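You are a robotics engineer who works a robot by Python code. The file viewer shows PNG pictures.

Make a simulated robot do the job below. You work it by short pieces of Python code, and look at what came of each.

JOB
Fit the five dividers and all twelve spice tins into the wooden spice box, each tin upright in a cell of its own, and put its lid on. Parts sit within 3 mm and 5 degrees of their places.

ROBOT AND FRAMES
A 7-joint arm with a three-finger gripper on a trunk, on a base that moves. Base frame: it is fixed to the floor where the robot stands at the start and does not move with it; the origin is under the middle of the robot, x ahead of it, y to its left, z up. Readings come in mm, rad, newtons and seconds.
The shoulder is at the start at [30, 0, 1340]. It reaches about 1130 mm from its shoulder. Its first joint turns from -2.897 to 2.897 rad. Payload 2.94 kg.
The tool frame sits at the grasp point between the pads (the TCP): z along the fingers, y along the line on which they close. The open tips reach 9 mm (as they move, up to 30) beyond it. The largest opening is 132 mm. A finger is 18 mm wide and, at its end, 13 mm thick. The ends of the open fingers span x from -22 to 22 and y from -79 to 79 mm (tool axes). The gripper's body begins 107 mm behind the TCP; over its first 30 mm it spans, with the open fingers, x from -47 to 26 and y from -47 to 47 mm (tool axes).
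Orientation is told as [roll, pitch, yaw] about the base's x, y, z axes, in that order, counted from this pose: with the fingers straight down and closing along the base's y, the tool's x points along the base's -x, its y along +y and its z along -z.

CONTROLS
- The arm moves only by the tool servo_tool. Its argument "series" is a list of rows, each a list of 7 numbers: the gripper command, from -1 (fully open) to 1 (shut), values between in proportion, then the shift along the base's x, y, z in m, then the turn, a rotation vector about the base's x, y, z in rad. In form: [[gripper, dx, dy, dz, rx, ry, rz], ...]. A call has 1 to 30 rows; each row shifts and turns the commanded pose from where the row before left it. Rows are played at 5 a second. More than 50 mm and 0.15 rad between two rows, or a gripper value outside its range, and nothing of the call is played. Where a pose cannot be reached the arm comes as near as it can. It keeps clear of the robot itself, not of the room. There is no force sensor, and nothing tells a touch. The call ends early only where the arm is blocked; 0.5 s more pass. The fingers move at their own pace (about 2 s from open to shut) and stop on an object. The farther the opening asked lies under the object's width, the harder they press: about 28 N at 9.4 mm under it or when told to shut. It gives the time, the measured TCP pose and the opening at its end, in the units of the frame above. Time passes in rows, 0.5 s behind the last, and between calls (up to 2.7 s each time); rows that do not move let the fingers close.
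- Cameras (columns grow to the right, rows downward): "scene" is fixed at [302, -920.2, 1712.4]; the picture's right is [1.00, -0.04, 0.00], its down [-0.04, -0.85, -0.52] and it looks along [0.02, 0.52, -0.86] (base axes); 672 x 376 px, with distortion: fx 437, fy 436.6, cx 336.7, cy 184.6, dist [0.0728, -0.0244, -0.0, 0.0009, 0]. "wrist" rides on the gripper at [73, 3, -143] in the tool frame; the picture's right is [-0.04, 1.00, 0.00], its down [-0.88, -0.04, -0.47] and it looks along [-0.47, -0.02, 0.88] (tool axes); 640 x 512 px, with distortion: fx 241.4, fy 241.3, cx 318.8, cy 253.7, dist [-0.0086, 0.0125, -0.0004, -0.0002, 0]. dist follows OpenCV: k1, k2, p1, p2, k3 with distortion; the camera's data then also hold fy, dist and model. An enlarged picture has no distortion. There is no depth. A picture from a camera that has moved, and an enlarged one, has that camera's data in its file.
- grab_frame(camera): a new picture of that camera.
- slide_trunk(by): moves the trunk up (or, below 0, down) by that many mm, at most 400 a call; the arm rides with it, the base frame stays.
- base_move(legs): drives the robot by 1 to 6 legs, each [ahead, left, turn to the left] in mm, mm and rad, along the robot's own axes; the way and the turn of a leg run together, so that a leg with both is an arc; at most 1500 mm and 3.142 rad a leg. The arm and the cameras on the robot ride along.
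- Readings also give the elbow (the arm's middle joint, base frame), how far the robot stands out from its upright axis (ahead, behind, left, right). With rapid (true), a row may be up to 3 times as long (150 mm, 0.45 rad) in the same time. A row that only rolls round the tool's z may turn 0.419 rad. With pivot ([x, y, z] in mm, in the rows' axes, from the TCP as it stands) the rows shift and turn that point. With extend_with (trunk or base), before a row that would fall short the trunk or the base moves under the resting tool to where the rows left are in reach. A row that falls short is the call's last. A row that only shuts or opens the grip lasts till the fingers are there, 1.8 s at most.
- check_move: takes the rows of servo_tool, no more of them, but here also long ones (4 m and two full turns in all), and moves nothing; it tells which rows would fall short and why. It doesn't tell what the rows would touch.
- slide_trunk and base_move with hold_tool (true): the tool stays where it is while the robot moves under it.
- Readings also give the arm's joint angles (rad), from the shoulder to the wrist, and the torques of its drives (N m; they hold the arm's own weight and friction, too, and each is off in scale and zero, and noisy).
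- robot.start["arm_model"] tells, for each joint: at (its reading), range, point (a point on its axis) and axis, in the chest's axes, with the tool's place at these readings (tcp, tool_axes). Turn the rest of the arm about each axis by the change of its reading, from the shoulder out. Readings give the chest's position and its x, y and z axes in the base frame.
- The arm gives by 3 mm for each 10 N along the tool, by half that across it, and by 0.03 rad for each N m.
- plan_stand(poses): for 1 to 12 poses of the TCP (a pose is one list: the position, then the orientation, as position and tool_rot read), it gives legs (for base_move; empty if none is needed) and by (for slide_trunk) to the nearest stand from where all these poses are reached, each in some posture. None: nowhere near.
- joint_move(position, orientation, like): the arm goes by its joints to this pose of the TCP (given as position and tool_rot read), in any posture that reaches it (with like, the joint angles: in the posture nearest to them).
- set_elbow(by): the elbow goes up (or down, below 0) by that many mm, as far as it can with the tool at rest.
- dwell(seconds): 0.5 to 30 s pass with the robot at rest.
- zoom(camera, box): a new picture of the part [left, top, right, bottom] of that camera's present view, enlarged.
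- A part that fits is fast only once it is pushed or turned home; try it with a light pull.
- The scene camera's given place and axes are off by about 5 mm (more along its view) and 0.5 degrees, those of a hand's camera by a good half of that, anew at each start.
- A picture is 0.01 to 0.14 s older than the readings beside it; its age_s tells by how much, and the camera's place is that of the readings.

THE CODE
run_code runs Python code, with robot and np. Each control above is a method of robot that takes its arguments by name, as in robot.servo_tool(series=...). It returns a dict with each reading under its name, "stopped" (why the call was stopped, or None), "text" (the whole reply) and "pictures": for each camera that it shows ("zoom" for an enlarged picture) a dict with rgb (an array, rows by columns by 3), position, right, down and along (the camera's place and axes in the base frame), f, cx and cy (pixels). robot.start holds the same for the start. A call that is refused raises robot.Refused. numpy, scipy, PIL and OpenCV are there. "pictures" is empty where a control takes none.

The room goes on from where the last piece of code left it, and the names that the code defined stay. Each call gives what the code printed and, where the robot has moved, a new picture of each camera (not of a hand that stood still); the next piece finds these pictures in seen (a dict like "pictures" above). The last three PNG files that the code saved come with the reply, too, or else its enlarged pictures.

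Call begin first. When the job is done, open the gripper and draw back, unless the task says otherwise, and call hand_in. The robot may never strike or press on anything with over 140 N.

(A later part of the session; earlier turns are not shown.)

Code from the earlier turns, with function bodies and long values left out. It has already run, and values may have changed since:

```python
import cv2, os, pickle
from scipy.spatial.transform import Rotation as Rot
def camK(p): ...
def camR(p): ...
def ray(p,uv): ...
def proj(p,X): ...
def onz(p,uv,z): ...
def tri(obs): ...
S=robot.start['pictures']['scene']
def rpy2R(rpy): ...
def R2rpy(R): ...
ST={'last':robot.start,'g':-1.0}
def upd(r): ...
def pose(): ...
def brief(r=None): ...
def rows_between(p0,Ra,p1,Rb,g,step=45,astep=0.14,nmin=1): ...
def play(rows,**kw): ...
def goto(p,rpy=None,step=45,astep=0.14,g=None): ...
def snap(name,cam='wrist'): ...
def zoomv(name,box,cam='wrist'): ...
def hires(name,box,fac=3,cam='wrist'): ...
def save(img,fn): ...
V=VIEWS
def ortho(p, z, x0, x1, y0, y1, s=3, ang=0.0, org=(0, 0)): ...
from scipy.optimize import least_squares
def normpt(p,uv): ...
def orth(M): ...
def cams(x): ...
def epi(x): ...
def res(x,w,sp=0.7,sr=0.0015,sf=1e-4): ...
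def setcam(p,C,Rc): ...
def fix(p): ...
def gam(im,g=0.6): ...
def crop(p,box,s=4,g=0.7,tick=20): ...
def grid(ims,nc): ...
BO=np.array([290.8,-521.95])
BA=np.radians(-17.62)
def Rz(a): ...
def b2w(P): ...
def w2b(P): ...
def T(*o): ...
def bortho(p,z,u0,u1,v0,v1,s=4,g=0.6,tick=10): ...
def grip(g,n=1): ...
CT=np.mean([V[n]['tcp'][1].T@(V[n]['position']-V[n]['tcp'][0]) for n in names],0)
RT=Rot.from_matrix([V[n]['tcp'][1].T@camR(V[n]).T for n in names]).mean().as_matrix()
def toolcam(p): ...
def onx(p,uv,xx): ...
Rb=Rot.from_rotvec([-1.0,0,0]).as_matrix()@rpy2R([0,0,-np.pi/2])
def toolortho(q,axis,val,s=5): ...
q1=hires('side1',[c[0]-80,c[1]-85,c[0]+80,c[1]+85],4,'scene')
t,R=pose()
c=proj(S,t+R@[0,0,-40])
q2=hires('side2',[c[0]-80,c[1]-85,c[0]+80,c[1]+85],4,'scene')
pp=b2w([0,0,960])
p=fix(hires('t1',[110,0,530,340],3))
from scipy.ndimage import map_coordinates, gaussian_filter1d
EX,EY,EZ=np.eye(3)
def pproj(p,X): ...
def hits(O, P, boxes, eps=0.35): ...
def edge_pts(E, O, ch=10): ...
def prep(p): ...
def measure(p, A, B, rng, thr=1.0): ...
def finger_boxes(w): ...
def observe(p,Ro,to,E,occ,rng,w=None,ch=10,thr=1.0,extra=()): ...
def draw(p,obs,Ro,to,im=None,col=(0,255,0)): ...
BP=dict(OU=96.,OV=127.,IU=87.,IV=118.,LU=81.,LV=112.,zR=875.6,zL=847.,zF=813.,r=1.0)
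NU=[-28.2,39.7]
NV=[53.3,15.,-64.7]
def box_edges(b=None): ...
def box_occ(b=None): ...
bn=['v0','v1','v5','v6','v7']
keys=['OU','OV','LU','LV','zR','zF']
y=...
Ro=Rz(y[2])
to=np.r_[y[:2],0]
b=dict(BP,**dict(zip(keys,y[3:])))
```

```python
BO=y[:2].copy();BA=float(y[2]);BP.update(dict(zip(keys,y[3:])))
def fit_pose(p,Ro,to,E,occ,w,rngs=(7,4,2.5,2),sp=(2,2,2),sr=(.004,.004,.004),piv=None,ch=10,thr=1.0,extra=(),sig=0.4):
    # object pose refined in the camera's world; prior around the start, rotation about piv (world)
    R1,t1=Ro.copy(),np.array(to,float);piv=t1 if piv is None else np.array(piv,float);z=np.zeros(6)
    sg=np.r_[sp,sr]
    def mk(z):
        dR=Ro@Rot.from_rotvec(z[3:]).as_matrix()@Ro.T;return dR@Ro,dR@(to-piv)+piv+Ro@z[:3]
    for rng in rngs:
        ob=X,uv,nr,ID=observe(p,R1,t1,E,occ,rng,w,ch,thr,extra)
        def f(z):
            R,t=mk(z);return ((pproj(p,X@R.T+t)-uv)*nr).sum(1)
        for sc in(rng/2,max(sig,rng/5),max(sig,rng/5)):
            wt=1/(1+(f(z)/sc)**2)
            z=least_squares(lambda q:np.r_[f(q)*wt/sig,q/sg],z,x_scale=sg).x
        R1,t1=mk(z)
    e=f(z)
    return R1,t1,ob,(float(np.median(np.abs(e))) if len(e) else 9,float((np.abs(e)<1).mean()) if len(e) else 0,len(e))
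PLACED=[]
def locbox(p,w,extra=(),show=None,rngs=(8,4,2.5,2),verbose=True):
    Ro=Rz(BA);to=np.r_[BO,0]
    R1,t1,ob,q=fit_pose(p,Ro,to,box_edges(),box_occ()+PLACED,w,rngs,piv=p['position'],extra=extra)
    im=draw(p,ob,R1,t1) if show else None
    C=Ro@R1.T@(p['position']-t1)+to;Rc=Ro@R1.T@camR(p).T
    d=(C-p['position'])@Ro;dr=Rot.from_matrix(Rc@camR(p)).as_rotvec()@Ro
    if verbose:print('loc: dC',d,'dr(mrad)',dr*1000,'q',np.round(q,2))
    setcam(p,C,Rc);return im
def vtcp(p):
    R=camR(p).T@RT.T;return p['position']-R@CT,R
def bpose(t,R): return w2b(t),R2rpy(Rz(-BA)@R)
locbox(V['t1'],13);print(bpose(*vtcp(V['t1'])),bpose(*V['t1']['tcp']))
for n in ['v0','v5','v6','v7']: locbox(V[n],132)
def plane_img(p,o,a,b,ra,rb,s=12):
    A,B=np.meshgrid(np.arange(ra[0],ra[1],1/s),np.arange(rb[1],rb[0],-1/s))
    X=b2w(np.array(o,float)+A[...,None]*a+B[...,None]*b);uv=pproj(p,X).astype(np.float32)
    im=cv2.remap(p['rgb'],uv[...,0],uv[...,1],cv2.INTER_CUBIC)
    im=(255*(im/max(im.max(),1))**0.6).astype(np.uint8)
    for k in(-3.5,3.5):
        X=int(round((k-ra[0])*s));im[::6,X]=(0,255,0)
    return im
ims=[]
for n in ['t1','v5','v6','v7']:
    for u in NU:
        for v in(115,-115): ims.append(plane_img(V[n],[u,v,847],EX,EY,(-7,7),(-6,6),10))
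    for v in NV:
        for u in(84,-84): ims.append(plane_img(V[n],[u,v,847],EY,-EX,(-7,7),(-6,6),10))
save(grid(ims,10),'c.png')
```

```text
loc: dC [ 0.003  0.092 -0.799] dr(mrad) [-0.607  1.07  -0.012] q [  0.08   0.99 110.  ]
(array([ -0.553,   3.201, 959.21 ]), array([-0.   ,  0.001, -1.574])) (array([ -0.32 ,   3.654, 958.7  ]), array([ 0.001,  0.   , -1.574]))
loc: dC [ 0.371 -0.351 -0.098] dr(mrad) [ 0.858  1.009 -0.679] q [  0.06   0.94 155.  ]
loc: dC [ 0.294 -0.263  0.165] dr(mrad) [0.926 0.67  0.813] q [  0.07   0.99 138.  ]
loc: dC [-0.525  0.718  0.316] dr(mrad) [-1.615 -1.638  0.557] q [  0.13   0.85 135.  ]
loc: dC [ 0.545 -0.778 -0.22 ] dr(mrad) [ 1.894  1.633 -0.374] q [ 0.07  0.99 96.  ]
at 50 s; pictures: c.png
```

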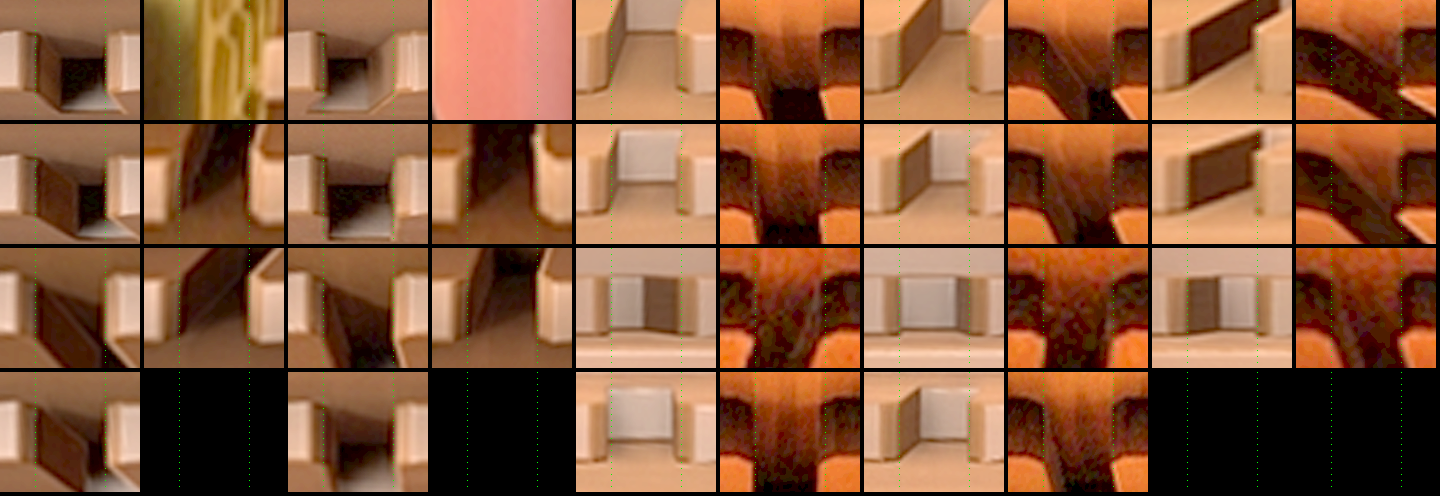

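```python
NU=[-28.2,39.65];NV=[53.1,14.95,-64.75]
# divider frame: as it will sit in the box (x along box v for long, along box u for short), origin top centre
DH=34.3;TH=16.2;DT=3.0
def div_model(long,HL=None,r=0.3):
    HL=HL or (116.9 if long else 86.0);HB=HL-5.7;E=[];occ=[]
    if long:
        br=[-HB]+[q for v in sorted(NV) for q in(v-3.4,v+3.4)]+[HB]
        segs=[(br[i]+2,br[i+1]-2) for i in range(0,8,2)]+[(-HL+.5,-HB-.5),(HB+.5,HL-.5)]
        for i in range(0,8,2): occ.append(([br[i],-DT,-DH],[br[i+1],DT,0]))
        occ.append(([-HB,-DT,-DH],[HB,DT,-17.3]))
    else:
        segs=[(-HL+.7,HL-.7)];occ.append(([-HB,-DT,-DH],[HB,DT,0]))
    occ+=[([-HL,-DT,-TH],[-HB,DT,0]),([HB,-DT,-TH],[HL,DT,0])]
    for s in(1,-1):
        for a,b in segs:E.append(([a,s*DT,0],[b,s*DT,0],s*EY,EZ,r,'a'))
        for a,b in((-2.5,-.8),(-.8,.8),(.8,2.5)):E.append(([s*HL,a,0],[s*HL,b,0],s*EX,EZ,r,'s'))
    return E,occ
DIV={'A':(True,50.8,359.3,np.pi),'B':(True,51.2,224.4,0),'S1':(False,51.4,179.5,0),'S2':(False,51.2,269.5,np.pi),'S3':(False,51.0,314.5,0)}
DP={}
for k,(lg,u,v,a) in DIV.items():
    E,occ=div_model(lg);Ro=Rz(BA+a+0.005);to=b2w([u,v,850.3])
    for rng in(4,2.5,2):
        OB={n:observe(V[n],Ro,to,E,occ,rng,132) for n in('v1','v4','v2','v3','v8')}
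        def rs(z):
            R=Ro@Rot.from_rotvec([0,z[3],z[4]]).as_matrix();t=to+Ro@z[:3];out=[]
            for n,(X,uv,nr,ID) in OB.items():
                X=X.copy();X[:,1]+=np.sign(X[:,1])*z[5]*(np.abs(X[:,1])>2.6);X[:,0]+=np.sign(X[:,0])*z[6]*(np.abs(X[:,1])<2.6)
                out.append(((pproj(V[n],X@R.T+t)-uv)*nr).sum(1))
            return np.concatenate(out)
        sol=least_squares(rs,np.zeros(7),loss='cauchy',f_scale=0.4,x_scale=[1,1,1,.01,.01,1,1]);z=sol.x
        to=to+Ro@z[:3];Ro=Ro@Rot.from_rotvec([0,z[3],z[4]]).as_matrix()
    DP[k]=(Ro,to);print(k,w2b(to),Rot.from_matrix(Rz(-BA)@Ro).as_euler('xyz'),z[5:],np.median(np.abs(sol.fun)),len(sol.fun))
Ro,to=DP['A'];tb=w2b(to)
def sideimg(p,Ro,to,ys,xr=(-125,125),zr=(-45,10),s=6):
    A,B=np.meshgrid(np.arange(xr[0],xr[1],1/s),np.arange(zr[1],zr[0],-1/s))
    X=np.stack([A,np.full_like(A,ys),B],-1)@Ro.T+to;uv=pproj(p,X).astype(np.float32)
    im=gam(cv2.remap(p['rgb'],uv[...,0],uv[...,1],cv2.INTER_CUBIC),0.8).copy()
    for u in range(int(np.ceil(xr[0]/10))*10,xr[1],10):
        Xp=int((u-xr[0])*s);cv2.line(im,(Xp,0),(Xp,8),(0,255,255),1);cv2.putText(im,str(u),(Xp-10,20),0,0.35,(0,255,255),1)
    for v in range(int(np.ceil(zr[0]/10))*10,zr[1],10):
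        Y=int((zr[1]-v)*s);cv2.line(im,(0,Y),(8,Y),(0,255,255),1);cv2.putText(im,str(v),(10,Y+4),0,0.35,(0,255,255),1)
    return im
save(grid([sideimg(V['v0'],*DP['A'],3),sideimg(V['v6'],*DP['B'],-3),sideimg(V['v6'],*DP['S1'],-3),sideimg(V['v0'],*DP['S2'],3),sideimg(V['v0'],*DP['S3'],-3)],1),'c.png')
```

```text
A [ 50.533 358.996 850.314] [ 0.    -0.001 -3.137] [0.019 0.141] 0.11729459317734467 186
B [ 50.971 224.302 850.607] [-0.     0.001  0.004] [0.051 0.07 ] 0.11569838605364044 159
S1 [ 51.201 179.331 850.412] [-0.     0.     0.004] [0.09  0.036] 0.10046918023246082 77
S2 [ 50.984 269.14  850.287] [ 0.    -0.002 -3.138] [0.016 0.18 ] 0.11777345461271319 150
S3 [ 50.764 314.037 850.26 ] [-0.     0.003  0.004] [0.044 0.135] 0.12608231360120073 166
at 50 s; pictures: c.png
```

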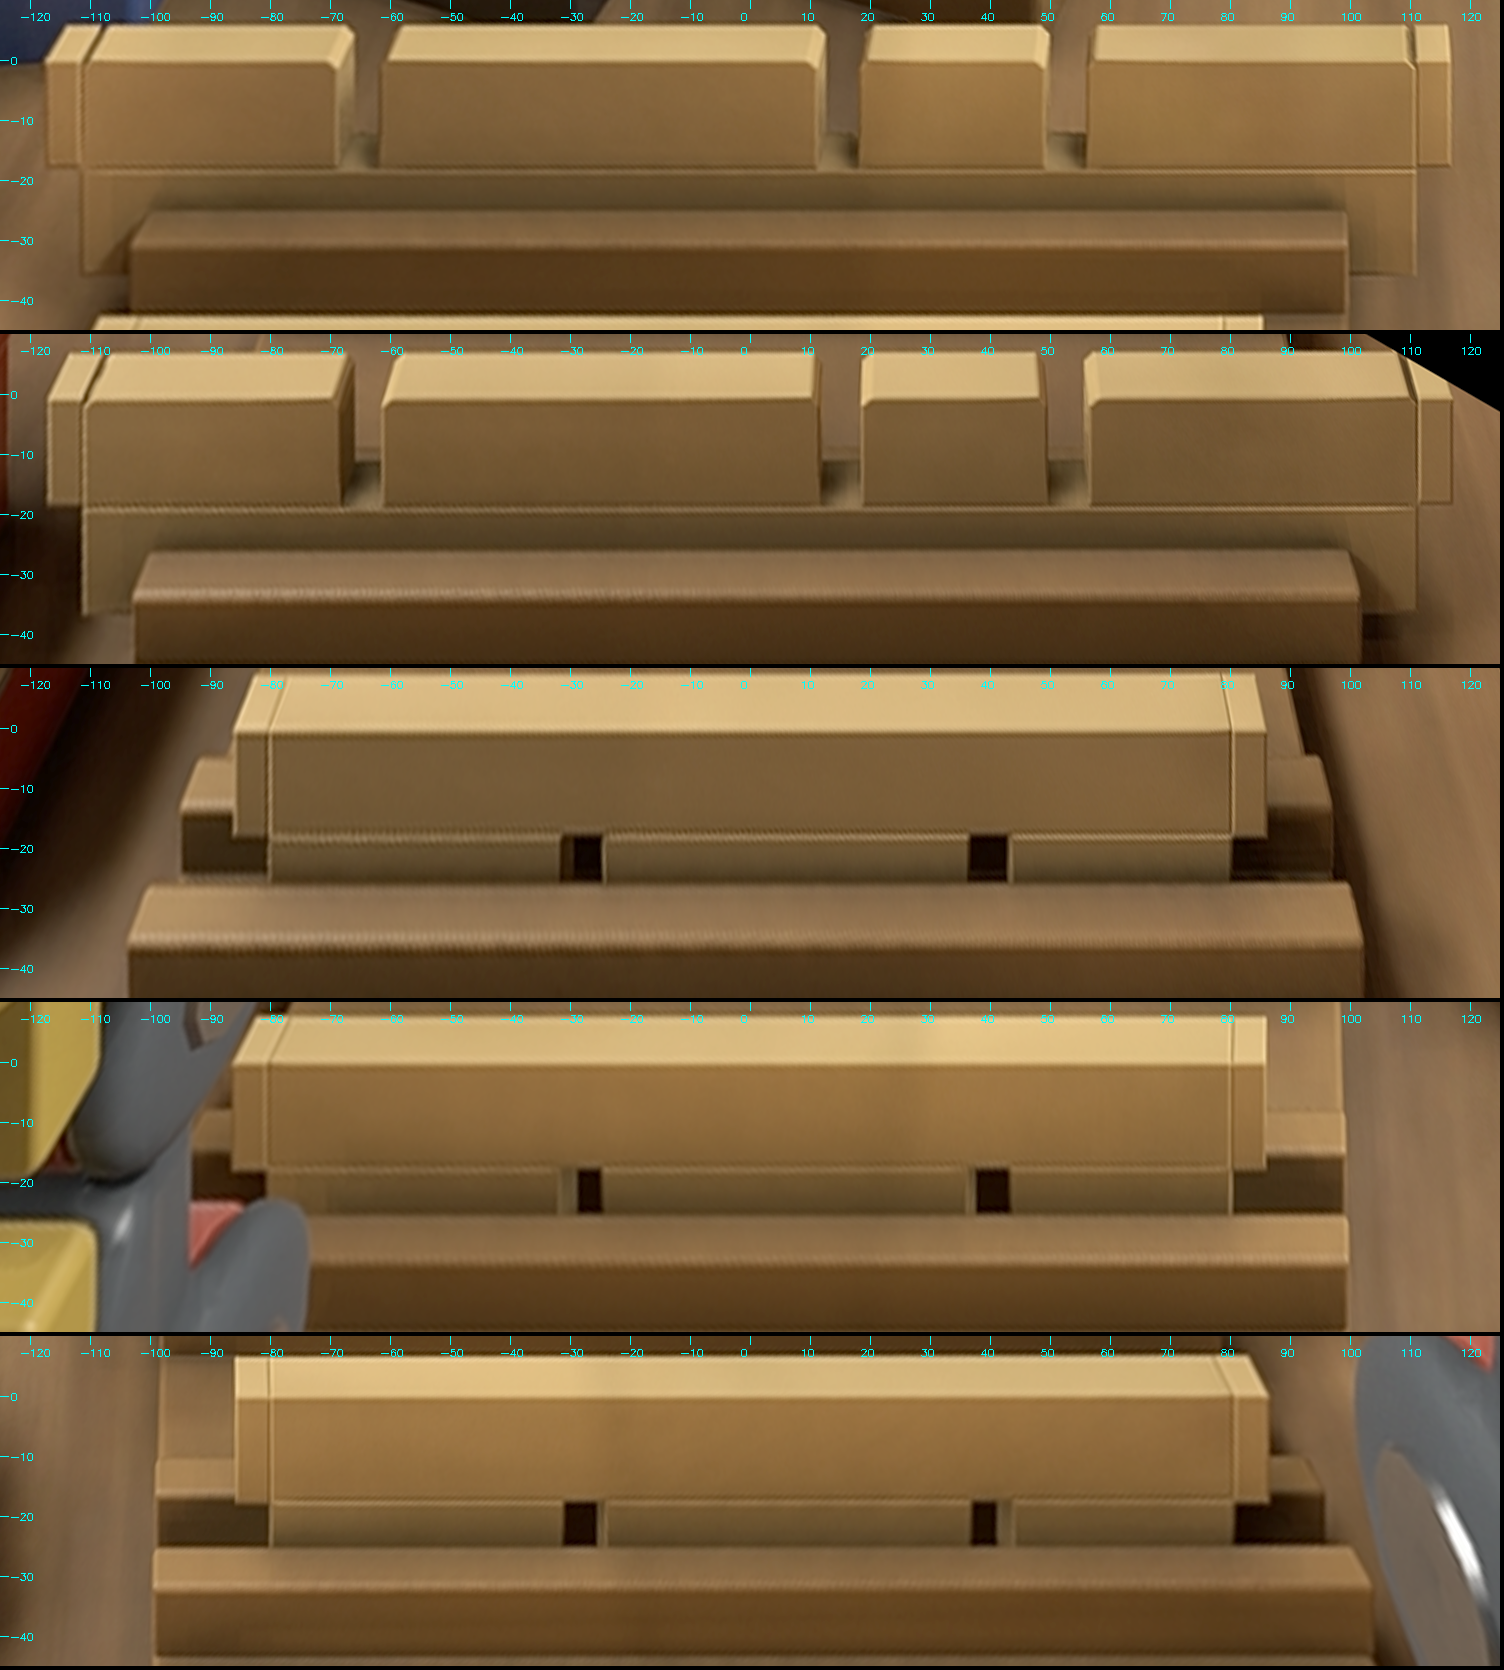

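```python
DH=35.7;TH=17.6
_dm=div_model
def div_model(long): return _dm(long,117.05 if long else 86.1)
def gw(w): return 1-2*w/132.2
def settle(s=0.6): return upd(robot.dwell(seconds=s))
def nudge(dp,rv=(0,0,0),step=45,astep=0.14,nmin=1):
    dp=np.array(dp,float);rv=np.array(rv,float)
    n=max(nmin,int(np.ceil(np.linalg.norm(dp)/step)),int(np.ceil(np.linalg.norm(rv)/astep)))
    return play([[ST['g'],*(dp/n/1000),*(rv/n)]]*n)
def look(name='cur',box=(110,0,530,380),fac=3):
    settle();return fix(hires(name,list(box),fac))
def in_tool(p,Ro,to):
    t,R=vtcp(p);return R.T@Ro,R.T@(to-t)
def look_div(k,show=False):
    p=look(box=(225,0,432,390));E,occ=div_model(DIV[k][0]);Ro,to=DP[k]
    R1,t1,ob,q=fit_pose(p,Ro,to,E,occ,ST['last']['width'],sp=(1,1,.7),sr=(.002,.002,.003),ch=6)
    if show: save(draw(p,ob,R1,t1),'c.png')
    return p,R1,t1,q
def pick_err(k,flip,ztool):
    p,R1,t1,q=look_div(k,True);t,R=vtcp(p)
    yaw=np.arctan2(R1[1,0],R1[0,0]);Rg=rpy2R([0,0,yaw])
    if (Rg[:,0]@R[:,0])<0:Rg=rpy2R([0,0,yaw+np.pi])
    tg=t1+[0,0,ztool];dp=tg-t;rv=Rot.from_matrix(Rg@R.T).as_rotvec()
    print('err',dp@Rz(BA),rv@Rz(BA)*1000,np.round(q,2),'| read',*bpose(*pose()));return dp,rv
Ro,to=DP['A']
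goto(b2w([40,200,990]),[0,0,BA-0.5],g=gw(24))
goto(to+[0,0,60],[0,0,BA+0.005]);brief()
for i in range(4):
    dp,rv=pick_err('A',0,45);nudge(dp,rv)
dp,rv=pick_err('A',0,45)
```

```text
t 54.3 pos [448.7, -195.0, 908.9] rot [0.0, -0.002, -0.31] w 23.8 stop None q [0.438, 0.515, 0.702, 1.728, 0.009, 0.192, -0.138]
err [ -1.007  -1.405 -14.468] [ 1.365 -2.031  3.589] [ 0.14  1.   72.  ] | read [ 51.255 360.111 910.3  ] [-0.002  0.    -0.   ]
err [ 0.911 -0.204  0.753] [-2.466  4.32  -4.766] [ 0.07  1.   72.  ] | read [ 49.206 358.305 895.   ] [ 0.001 -0.003  0.009]
err [ 0.595  0.499 -0.753] [ 0.589 -6.648  3.778] [ 0.06  1.   72.  ] | read [ 49.955 357.599 895.5  ] [0.001 0.004 0.001]
err [0.722 0.215 0.947] [0.429 1.254 3.918] [ 0.07  1.   72.  ] | read [ 50.045 357.313 894.1  ] [0.002 0.    0.001]
err [-0.845  0.728  0.185] [-3.633  1.057 -4.764] [ 0.08  1.   72.  ] | read [ 52.319 357.091 894.8  ] [0.002 0.    0.01 ]
at 60 s; pictures: scene, wrist, c.png
```

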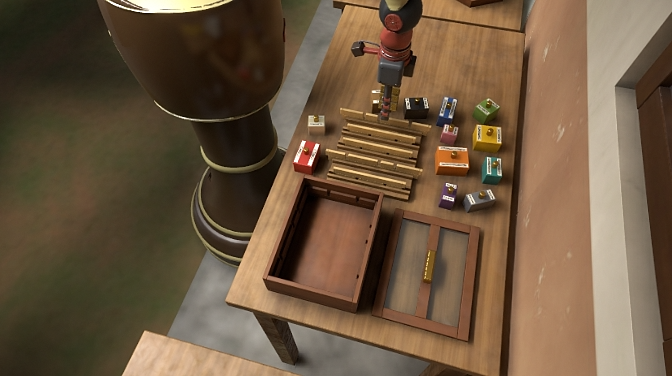

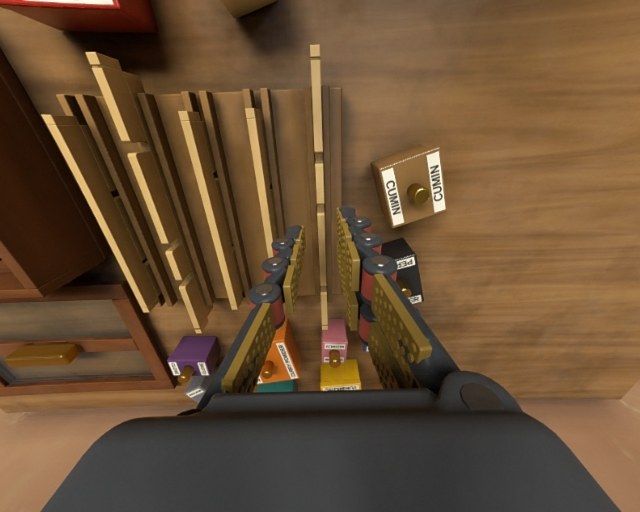

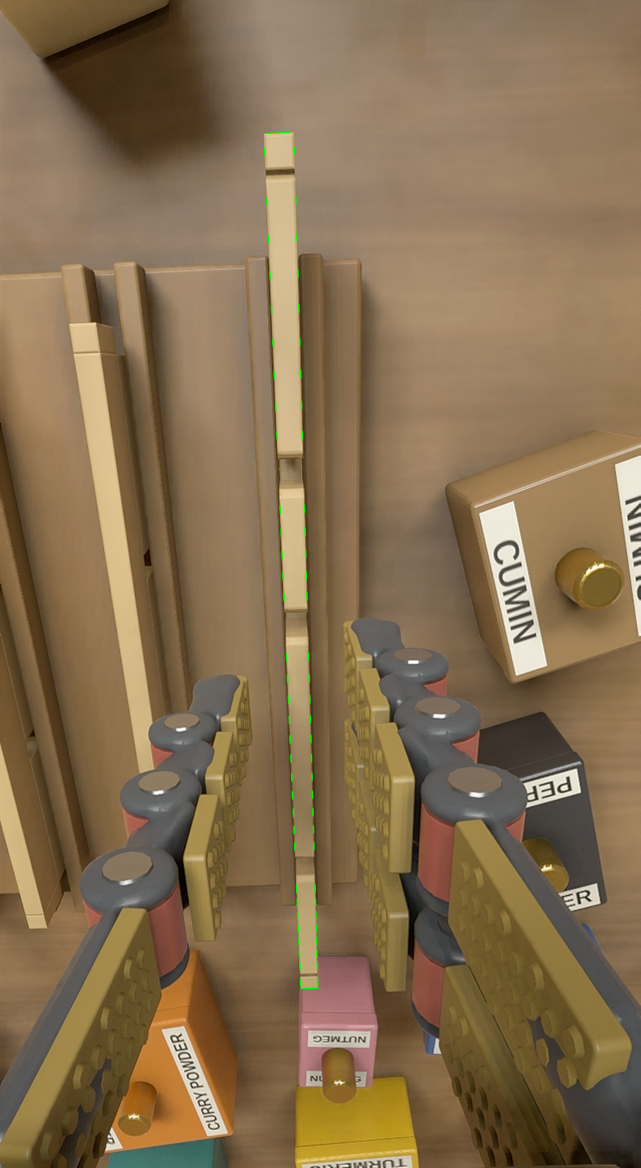

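```python
def quick(k):
    p=fix(zoomv('q',[70,0,570,400]));E,occ=div_model(DIV[k][0]);Ro,to=DP[k]
    R1,t1,ob,q=fit_pose(p,Ro,to,E,occ,ST['last']['width'],rngs=(4,2,1.5),sp=(1,1,.7),sr=(.002,.002,.003),ch=6,sig=0.3)
    c=pproj(p,np.array([[110,0,0],[-110,0,0]])@R1.T+t1)
    Rr,tr=in_tool(p,R1,t1)
    r=ST['last'];print(r['t'],c.ravel(),tr,np.round(q[0],2),'|',*bpose(*pose()),r['joint angles'])
for i in range(7):
    settle(0.5 if i<4 else 2);quick('A')
for i in range(4):
    nudge([0,0,0]);quick('A')
```

```text
60.2 [313.414  73.779 325.472 414.578] [ 1.044  0.444 45.004] 0.11 | [ 52.319 357.091 894.8  ] [0.002 0.    0.01 ] [0.443, 0.546, 0.707, 1.705, 0.019, 0.178, -0.162]
60.7 [313.416  73.826 325.472 414.592] [ 1.029  0.444 45.012] 0.11 | [ 52.319 357.091 894.8  ] [0.002 0.    0.01 ] [0.443, 0.546, 0.707, 1.705, 0.019, 0.178, -0.162]
61.2 [313.422  73.773 325.48  414.58 ] [ 1.047  0.449 45.003] 0.11 | [ 52.319 357.091 894.8  ] [0.002 0.    0.01 ] [0.443, 0.546, 0.707, 1.705, 0.019, 0.178, -0.162]
61.8 [313.421  73.811 325.473 414.604] [ 1.032  0.445 44.997] 0.11 | [ 52.319 357.091 894.8  ] [0.002 0.    0.01 ] [0.443, 0.546, 0.707, 1.705, 0.019, 0.178, -0.162]
63.8 [313.415  73.807 325.472 414.594] [ 1.035  0.444 45.005] 0.11 | [ 52.319 357.091 894.8  ] [0.002 0.    0.01 ] [0.443, 0.546, 0.707, 1.705, 0.019, 0.178, -0.162]
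65.8 [313.43   73.783 325.487 414.578] [ 1.044  0.454 45.009] 0.12 | [ 52.319 357.091 894.8  ] [0.002 0.    0.01 ] [0.443, 0.546, 0.707, 1.705, 0.019, 0.178, -0.162]
67.8 [313.426  73.765 325.482 414.564] [ 1.05   0.451 45.01 ] 0.11 | [ 52.319 357.091 894.8  ] [0.002 0.    0.01 ] [0.443, 0.546, 0.707, 1.705, 0.019, 0.178, -0.162]
68.0 [313.422  73.786 325.483 414.581] [ 1.042  0.45  45.006] 0.11 | [ 52.319 357.091 894.8  ] [0.002 0.    0.01 ] [0.443, 0.546, 0.707, 1.705, 0.019, 0.178, -0.162]
68.3 [313.421  73.8   325.471 414.592] [ 1.036  0.445 45.002] 0.11 | [ 52.319 357.091 894.8  ] [0.002 0.    0.01 ] [0.443, 0.546, 0.707, 1.705, 0.019, 0.178, -0.162]
68.6 [313.443  73.782 325.487 414.586] [ 1.043  0.457 45.001] 0.11 | [ 52.319 357.091 894.8  ] [0.002 0.    0.01 ] [0.443, 0.546, 0.707, 1.705, 0.019, 0.178, -0.162]
68.9 [313.415  73.806 325.475 414.598] [ 1.035  0.445 45.001] 0.11 | [ 52.319 357.091 894.8  ] [0.002 0.    0.01 ] [0.443, 0.546, 0.707, 1.705, 0.019, 0.178, -0.162]
at 69 s; pictures: scene, wrist, 189_zoom.png, 191_zoom.png, 193_zoom.png
```

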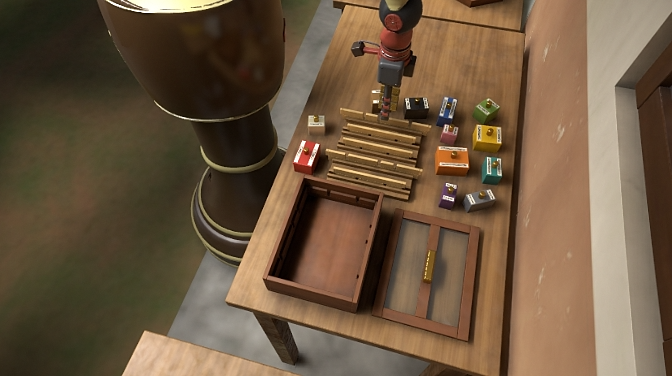

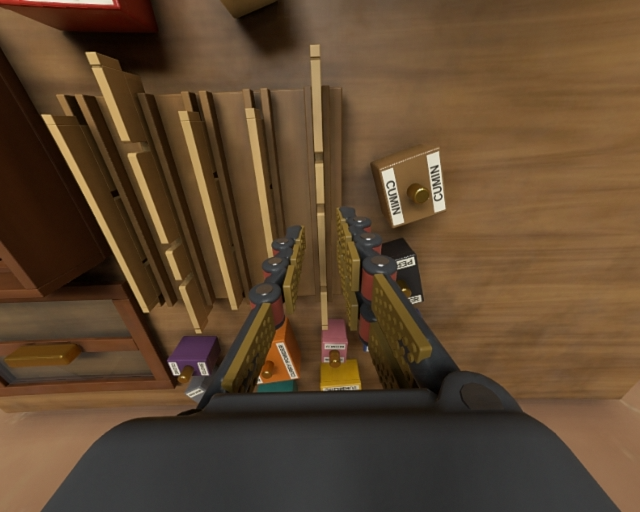

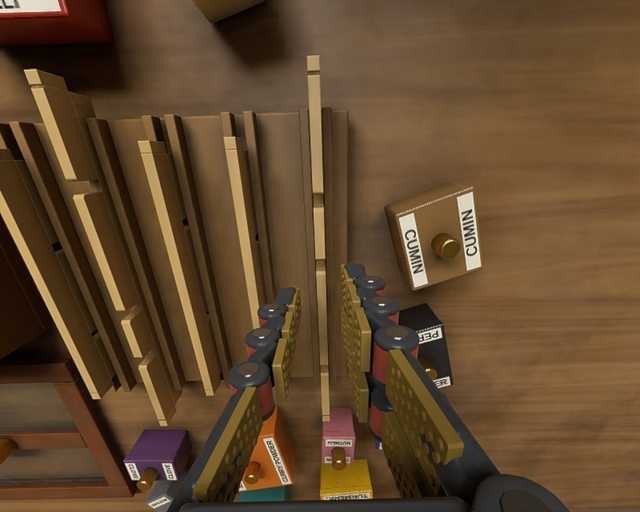

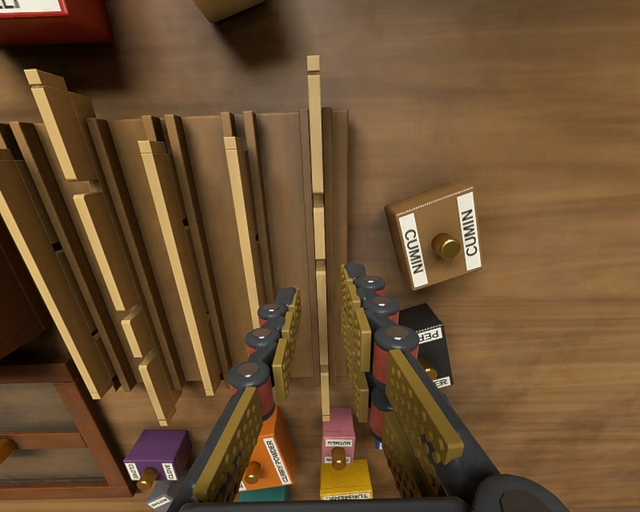

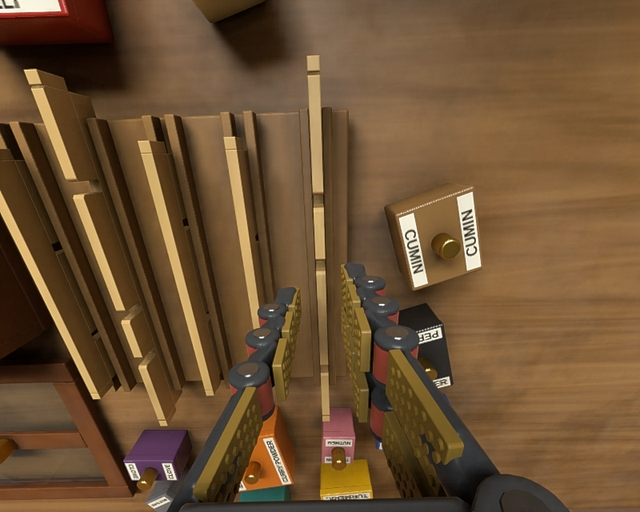

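```python
def dummy(): save(np.zeros((8,8,3),np.uint8),'z.png')
nudge([0,0,70])
goto(b2w([39.65,0,930]),[0,0,BA-np.pi/2]);brief()
def qloc(w=None):
    settle(0.5);p=fix(zoomv('q',[70,0,570,400]));locbox(p,w or ST['last']['width'],rngs=(4,2,1.5),verbose=False)
    t,r=bpose(*vtcp(p));return np.r_[t,r*1000]
base=qloc();print(base);cum=np.zeros(6);LOG=[]
def step(d):
    global cum
    d=np.array(d,float);nudge(Rz(BA)@d[:3],Rz(BA)@d[3:]/1000);cum=cum+d;m=qloc()-base
    LOG.append((cum.copy(),m));print(np.round(cum,1),np.round(m-cum,2),ST['last']['joint angles'])
for d in [[.4,0,0,0,0,0]]*4+[[-.4,0,0,0,0,0]]*4+[[0,.4,0,0,0,0]]*4+[[0,-.4,0,0,0,0]]*4+[[0,0,0,0,0,2]]*4+[[0,0,0,0,0,-2]]*4+[[0,0,-2,0,0,0]]*5: step(d)
dummy()
```

```text
t 73.9 pos [327.8, -534.9, 930.2] rot [-0.003, -0.003, -1.874] w 23.8 stop None q [1.063, 0.714, 0.536, 1.391, -0.007, 0.497, 0.819]
[   38.75     -1.152   930.152    -2.722    -2.909 -1568.298]
[0.4 0.  0.  0.  0.  0. ] [ 0.51  0.2   0.1   0.56  0.43 -0.22] [1.061, 0.716, 0.534, 1.389, -0.009, 0.497, 0.82]
[0.8 0.  0.  0.  0.  0. ] [ 1.15  0.46  0.19  0.39  0.43 -0.36] [1.059, 0.716, 0.534, 1.388, -0.009, 0.499, 0.822]
[1.2 0.  0.  0.  0.  0. ] [ 0.8   0.46  0.21  0.51  0.37 -0.22] [1.059, 0.716, 0.534, 1.388, -0.009, 0.499, 0.822]
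[1.6 0.  0.  0.  0.  0. ] [ 1.32  0.72 -0.63  0.9   0.73 -0.35] [1.059, 0.719, 0.534, 1.386, -0.009, 0.499, 0.822]
[1.2 0.  0.  0.  0.  0. ] [ 1.78  0.72 -0.69  0.79  0.73 -0.31] [1.059, 0.719, 0.534, 1.386, -0.009, 0.499, 0.822]
[0.8 0.  0.  0.  0.  0. ] [ 1.37  0.51 -0.63  0.31  0.5  -0.2 ] [1.059, 0.717, 0.534, 1.388, -0.009, 0.497, 0.822]
[0.4 0.  0.  0.  0.  0. ] [ 1.69  0.52 -0.62  0.61  0.5  -0.17] [1.059, 0.717, 0.534, 1.388, -0.009, 0.497, 0.822]
[0. 0. 0. 0. 0. 0.] [ 2.09  0.51 -0.62  0.53  0.53 -0.23] [1.059, 0.717, 0.534, 1.388, -0.009, 0.497, 0.822]
[0.  0.4 0.  0.  0.  0. ] [ 1.85  1.07 -1.55  0.61  0.63 -0.32] [1.059, 0.717, 0.536, 1.388, -0.009, 0.496, 0.822]
[0.  0.8 0.  0.  0.  0. ] [ 1.69  2.66 -1.13  1.85 -5.28  3.27] [1.058, 0.716, 0.538, 1.389, -0.009, 0.494, 0.824]
[0.  1.2 0.  0.  0.  0. ] [ 1.65  2.31 -1.11  1.88 -5.3   3.19] [1.058, 0.716, 0.538, 1.389, -0.009, 0.494, 0.824]
[0.  1.6 0.  0.  0.  0. ] [ 1.68  1.42 -0.18  2.03 -2.82  1.93] [1.058, 0.714, 0.536, 1.391, -0.009, 0.496, 0.824]
[0.  1.2 0.  0.  0.  0. ] [ 1.64  1.69 -0.2   1.85 -2.06  1.38] [1.058, 0.714, 0.536, 1.391, -0.009, 0.496, 0.824]
[0.  0.8 0.  0.  0.  0. ] [ 2.    0.93 -0.19  1.11 -0.64  0.43] [1.059, 0.716, 0.536, 1.389, -0.009, 0.497, 0.822]
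[0.  0.4 0.  0.  0.  0. ] [ 2.14  1.15 -1.19  0.24  0.48 -0.27] [1.059, 0.717, 0.536, 1.388, -0.009, 0.496, 0.824]
[0. 0. 0. 0. 0. 0.] [ 2.15  1.52 -1.2   0.3   0.49 -0.31] [1.059, 0.717, 0.536, 1.388, -0.009, 0.496, 0.824]
[0. 0. 0. 0. 0. 2.] [ 2.14  1.51 -1.18  0.46  0.54 -2.34] [1.059, 0.717, 0.536, 1.388, -0.009, 0.496, 0.824]
[0. 0. 0. 0. 0. 4.] [ 2.13  1.51 -1.2   0.39  0.48 -4.35] [1.059, 0.717, 0.536, 1.388, -0.009, 0.496, 0.824]
[0. 0. 0. 0. 0. 6.] [ 2.11  1.54 -1.2   0.49  0.44 -6.32] [1.059, 0.717, 0.536, 1.388, -0.009, 0.496, 0.822]
[0. 0. 0. 0. 0. 8.] [ 2.17  1.53 -1.2   0.14  0.4  -8.22] [1.059, 0.717, 0.536, 1.388, -0.009, 0.496, 0.824]
[0. 0. 0. 0. 0. 6.] [ 1.49  0.39 -1.11  0.76  0.48 -6.18] [1.061, 0.717, 0.536, 1.388, -0.009, 0.497, 0.82]
[0. 0. 0. 0. 0. 4.] [ 1.47  0.33 -1.08  0.9   0.48 -4.26] [1.061, 0.717, 0.536, 1.388, -0.009, 0.497, 0.82]
[0. 0. 0. 0. 0. 2.] [ 1.47  0.31 -1.09  0.68  0.47 -2.28] [1.061, 0.717, 0.536, 1.388, -0.009, 0.497, 0.82]
[0. 0. 0. 0. 0. 0.] [ 1.46  0.32 -1.1   0.71  0.51 -0.23] [1.061, 0.717, 0.536, 1.388, -0.009, 0.497, 0.82]
[ 0.  0. -2.  0.  0.  0.] [ 1.58  0.37 -0.32  0.39  0.26 -0.06] [1.061, 0.719, 0.536, 1.386, -0.009, 0.496, 0.82]
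[ 0.  0. -4.  0.  0.  0.] [ 1.54  0.41 -0.2   0.91  0.3  -0.22] [1.061, 0.723, 0.536, 1.384, -0.009, 0.494, 0.82]
[ 0.  0. -6.  0.  0.  0.] [ 1.55  1.56 -0.18  1.75 -4.35  3.12] [1.061, 0.726, 0.538, 1.382, -0.009, 0.49, 0.822]
[ 0.  0. -8.  0.  0.  0.] [ 2.5   1.17 -0.71  0.78  0.57 -0.11] [1.059, 0.731, 0.538, 1.379, -0.009, 0.489, 0.824]
[  0.   0. -10.   0.   0.   0.] [ 2.55  1.22 -0.61  0.54  0.56 -0.07] [1.059, 0.735, 0.538, 1.375, -0.009, 0.487, 0.824]
at 100 s; pictures: scene, wrist, z.png
```

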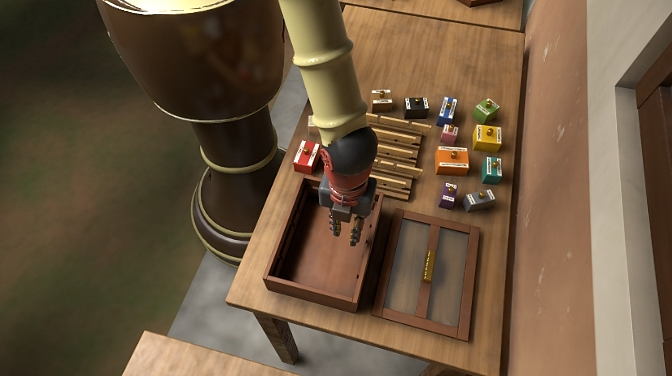

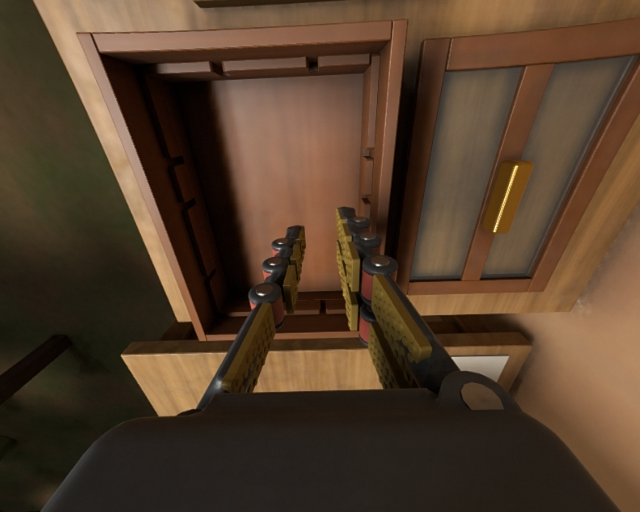

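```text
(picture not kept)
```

```python
def pick_err(k,ztool,xoff=0,verbose=True):
    settle(0.5);p=fix(zoomv('q',[70,0,570,400]));E,occ=div_model(DIV[k][0]);Ro,to=DP[k]
    R1,t1,ob,q=fit_pose(p,Ro,to,E,occ,ST['last']['width'],rngs=(5,3,1.5),sp=(1,1,.7),sr=(.002,.002,.003),ch=6,sig=0.3)
    t,R=vtcp(p);yaw=np.arctan2(R1[1,0],R1[0,0]);Rg=rpy2R([0,0,yaw])
    if (Rg[:,0]@R[:,0])<0:Rg=rpy2R([0,0,yaw+np.pi])
    tg=t1+[0,0,ztool]+R1[:,0]*xoff;dp=tg-t;rv=Rot.from_matrix(Rg@R.T).as_rotvec()
    ST['rel']=(R.T@R1,R.T@(t1-t))
    if verbose:print('err',np.round(dp@Rz(BA),2),np.round(rv@Rz(BA)*1000,1),np.round(q,2))
    return dp,rv
def align_pick(k,ztool,xoff=0,n=6,tol=(1.0,0.5,1.0),rtol=0.005):
    for i in range(n):
        dp,rv=pick_err(k,ztool,xoff)
        if (np.abs(dp@Rz(BA))<tol).all() and (np.abs(rv)<rtol).all(): return True
        if i<n-1:nudge(dp*(1 if i==0 else .7),rv*(1 if i==0 else .7))
    return False
nudge([0,0,60])
Ro,to=DP['A']
goto(to+[0,0,110],[0,0,BA+0.005]);goto(to+[0,0,45],[0,0,BA+0.005])
align_pick('A',40,n=3)
nudge([0,0,-29.5],step=10)
align_pick('A',10.5);brief();dummy()
```

```text
err [ 1.98  1.16 -6.73] [-1.5 -4.3 -2.8] [ 0.12  1.   72.  ]
err [ 0.51 -0.57  0.05] [ 3.5  6.8 -3. ] [ 0.05  1.   72.  ]
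err [0.06 0.25 0.19] [-7.3  1.3 -2.7] [ 0.1  1.  72. ]
err [ 0.33 -0.58  0.49] [-6.3  0.4 -2.8] [ 0.08  1.   63.  ]
err [-0.26  0.89 -2.34] [1.9 1.1 4.8] [ 0.06  1.   63.  ]
err [1.31 0.01 0.46] [ 2.2 -1.  -4. ] [ 0.06  1.   61.  ]
err [0.21 0.5  0.36] [ 3.3 -2.   4.8] [ 0.06  1.   63.  ]
t 113.6 pos [447.6, -195.4, 858.8] rot [-0.001, 0.002, -0.308] w 23.8 stop None q [0.442, 0.607, 0.749, 1.639, -0.003, 0.143, -0.129]
at 114 s; pictures: scene, wrist, z.png
```

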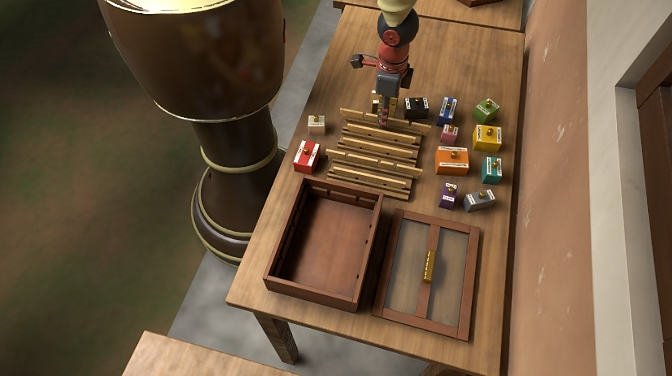

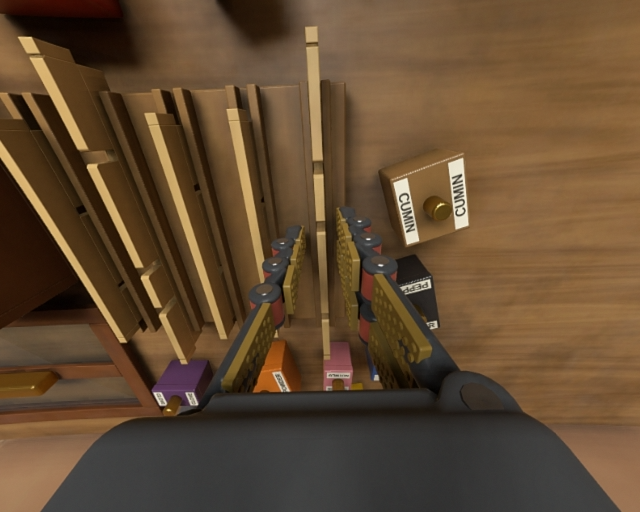

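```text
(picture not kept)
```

```python
print('before',ST['rel'][1],Rot.from_matrix(ST['rel'][0]@np.diag([1,-1,-1])).as_rotvec()*1000)
grip(gw(12),2);grip(1.0,3);brief()
pick_err('A',10.5);print('closed',ST['rel'][1],Rot.from_matrix(ST['rel'][0]@np.diag([1,-1,-1])).as_rotvec()*1000)
HELD={'k':'A','R':ST['rel'][0],'t':ST['rel'][1]}
def inhand(p,show=False,sp=(1,1,.7),sr=(.003,.004,.005),rngs=(8,4,2)):
    q=toolcam(p);E,occ=div_model(DIV[HELD['k']][0])
    R1,t1,ob,qq=fit_pose(q,HELD['R'],HELD['t'],E,occ,max(ST['last']['width'],5),rngs=rngs,sp=sp,sr=sr,ch=5,sig=0.4)
    if show: save(draw(q,ob,R1,t1),'c.png')
    return R1,t1,qq
def showrel(R,t): 
    F=np.diag([1,-1,-1]) if R[0,0]>0 else np.diag([-1,1,-1])
    return np.round(t,2),np.round(Rot.from_matrix(R@F).as_rotvec()*1000,1)
nudge([0,0,18],step=6);nudge([0,0,60],step=20)
p=look(box=(265,0,385,395),fac=4);R1,t1,qq=inhand(p,True);print('held',showrel(R1,t1),qq);brief()
```

```text
before [-0.225  0.532 10.133] [-3.281 -0.579 -4.815]
t 115.9 pos [447.6, -195.0, 858.3] rot [0.001, 0.003, -0.308] w 5.8 stop None q [0.44, 0.609, 0.747, 1.637, 0.0, 0.147, -0.131]
err [ 0.24 -0.21  1.21] [ 0.2 -5.6  3.3] [ 0.05  0.97 39.  ]
closed [-0.288 -0.203  9.289] [-0.189 -4.384 -3.335]
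held (array([-0.32, -0.09,  9.4 ]), array([-0.2, -5.2, -3.8])) (0.11955410880454848, 0.9565217391304348, 46)
t 119.3 pos [447.2, -196.4, 936.2] rot [0.001, 0.003, -0.308] w 5.8 stop None q [0.44, 0.442, 0.707, 1.749, 0.0, 0.244, -0.131]
at 119 s; pictures: scene, wrist, c.png
```

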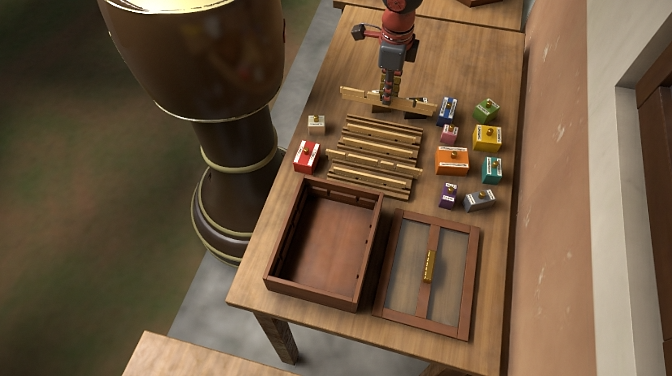

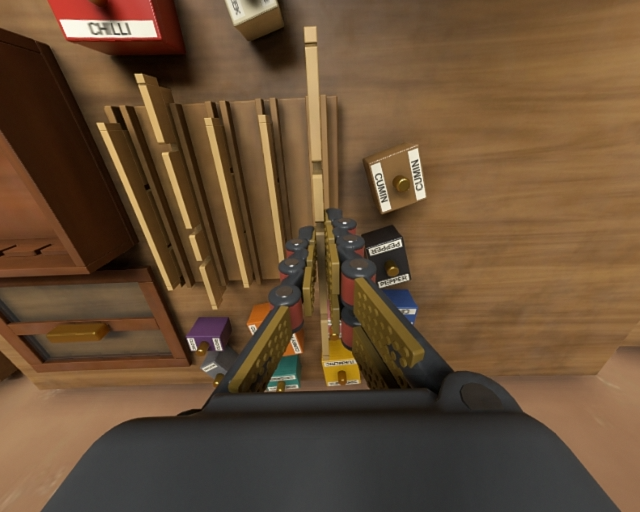

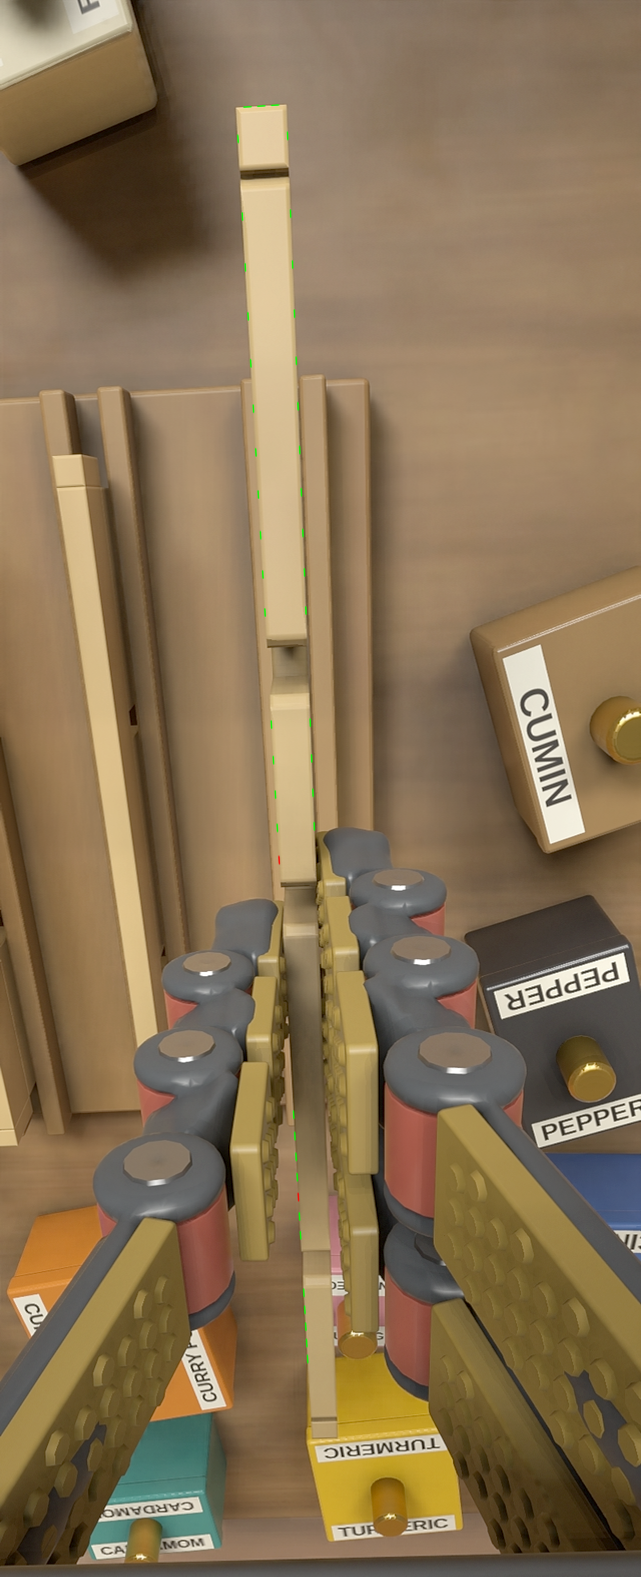

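```python
HELD['R'],HELD['t']=R1,t1
def div_model(long):
    E,occ=_dm(long,117.05 if long else 86.1);HB=111.3 if long else 80.3
    if long: segs=[(-HB+1,HB-1)]
    else:
        br=[-HB]+[q for v in sorted(NU) for q in(v-3.4,v+3.4)]+[HB];segs=[(br[i]+2,br[i+1]-2) for i in range(0,6,2)]
    for s in(1,-1):
        for a,b in segs:E.append(([a,s*DT,-DH],[b,s*DT,-DH],s*EY,-EZ,0.3,'s'))
        if not long:
            for ss in(1,-1):
                E.append(([ss*HB,s*DT,-DH+2],[ss*HB,s*DT,-TH-2],s*EY,ss*EX,0.3,'s'))
                E.append(([ss*86.1,s*DT,-TH+1],[ss*86.1,s*DT,-1],s*EY,ss*EX,0.3,'s'))
    return E,occ
def target_div(long,c,ztop):
    return (Rz(BA+np.pi/2),b2w([c,0,ztop])) if long else (Rz(BA),b2w([0,c,ztop]))
def tcp_for(Ro,to):
    R=Ro@HELD['R'].T;return to-R@HELD['t'],R
nudge([0,0,30])
t,R=tcp_for(*target_div(True,NU[1],950));goto(t,R,step=30,astep=0.1)
t,R=tcp_for(*target_div(True,NU[1],905));goto(t,R,step=20);brief()
def held_extra(p,tcp=None):
    t,R=tcp or vtcp(p);return [(R@HELD['R'],t+R@HELD['t'],HELD.get('occ') or div_model(DIV[HELD['k']][0])[1])]
p=look(box=(60,0,500,390));im=locbox(p,6,extra=held_extra(p),show=True)
ps=hires('sc',[255,165,400,320],5,'scene')
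t,R=vtcp(p);Ro,to=R@HELD['R'],t+R@HELD['t']
print(w2b(to),Rot.from_matrix(Rz(-BA-np.pi/2)@Ro).as_rotvec()*1000)
save(im,'c.png');save(ps['rgb'],'d.png')
```

```text
t 125.0 pos [331.1, -534.5, 913.5] rot [0.002, 0.01, -1.879] w 5.8 stop None q [1.065, 0.735, 0.557, 1.356, 0.017, 0.494, 0.799]
loc: dC [-0.815 -0.279 -0.419] dr(mrad) [ 0.564 -0.927 -0.002] q [  0.13   1.   102.  ]
[ 41.029   0.071 904.794] [-2.753 -5.437  2.661]
at 126 s; pictures: scene, wrist, c.png, d.png
```

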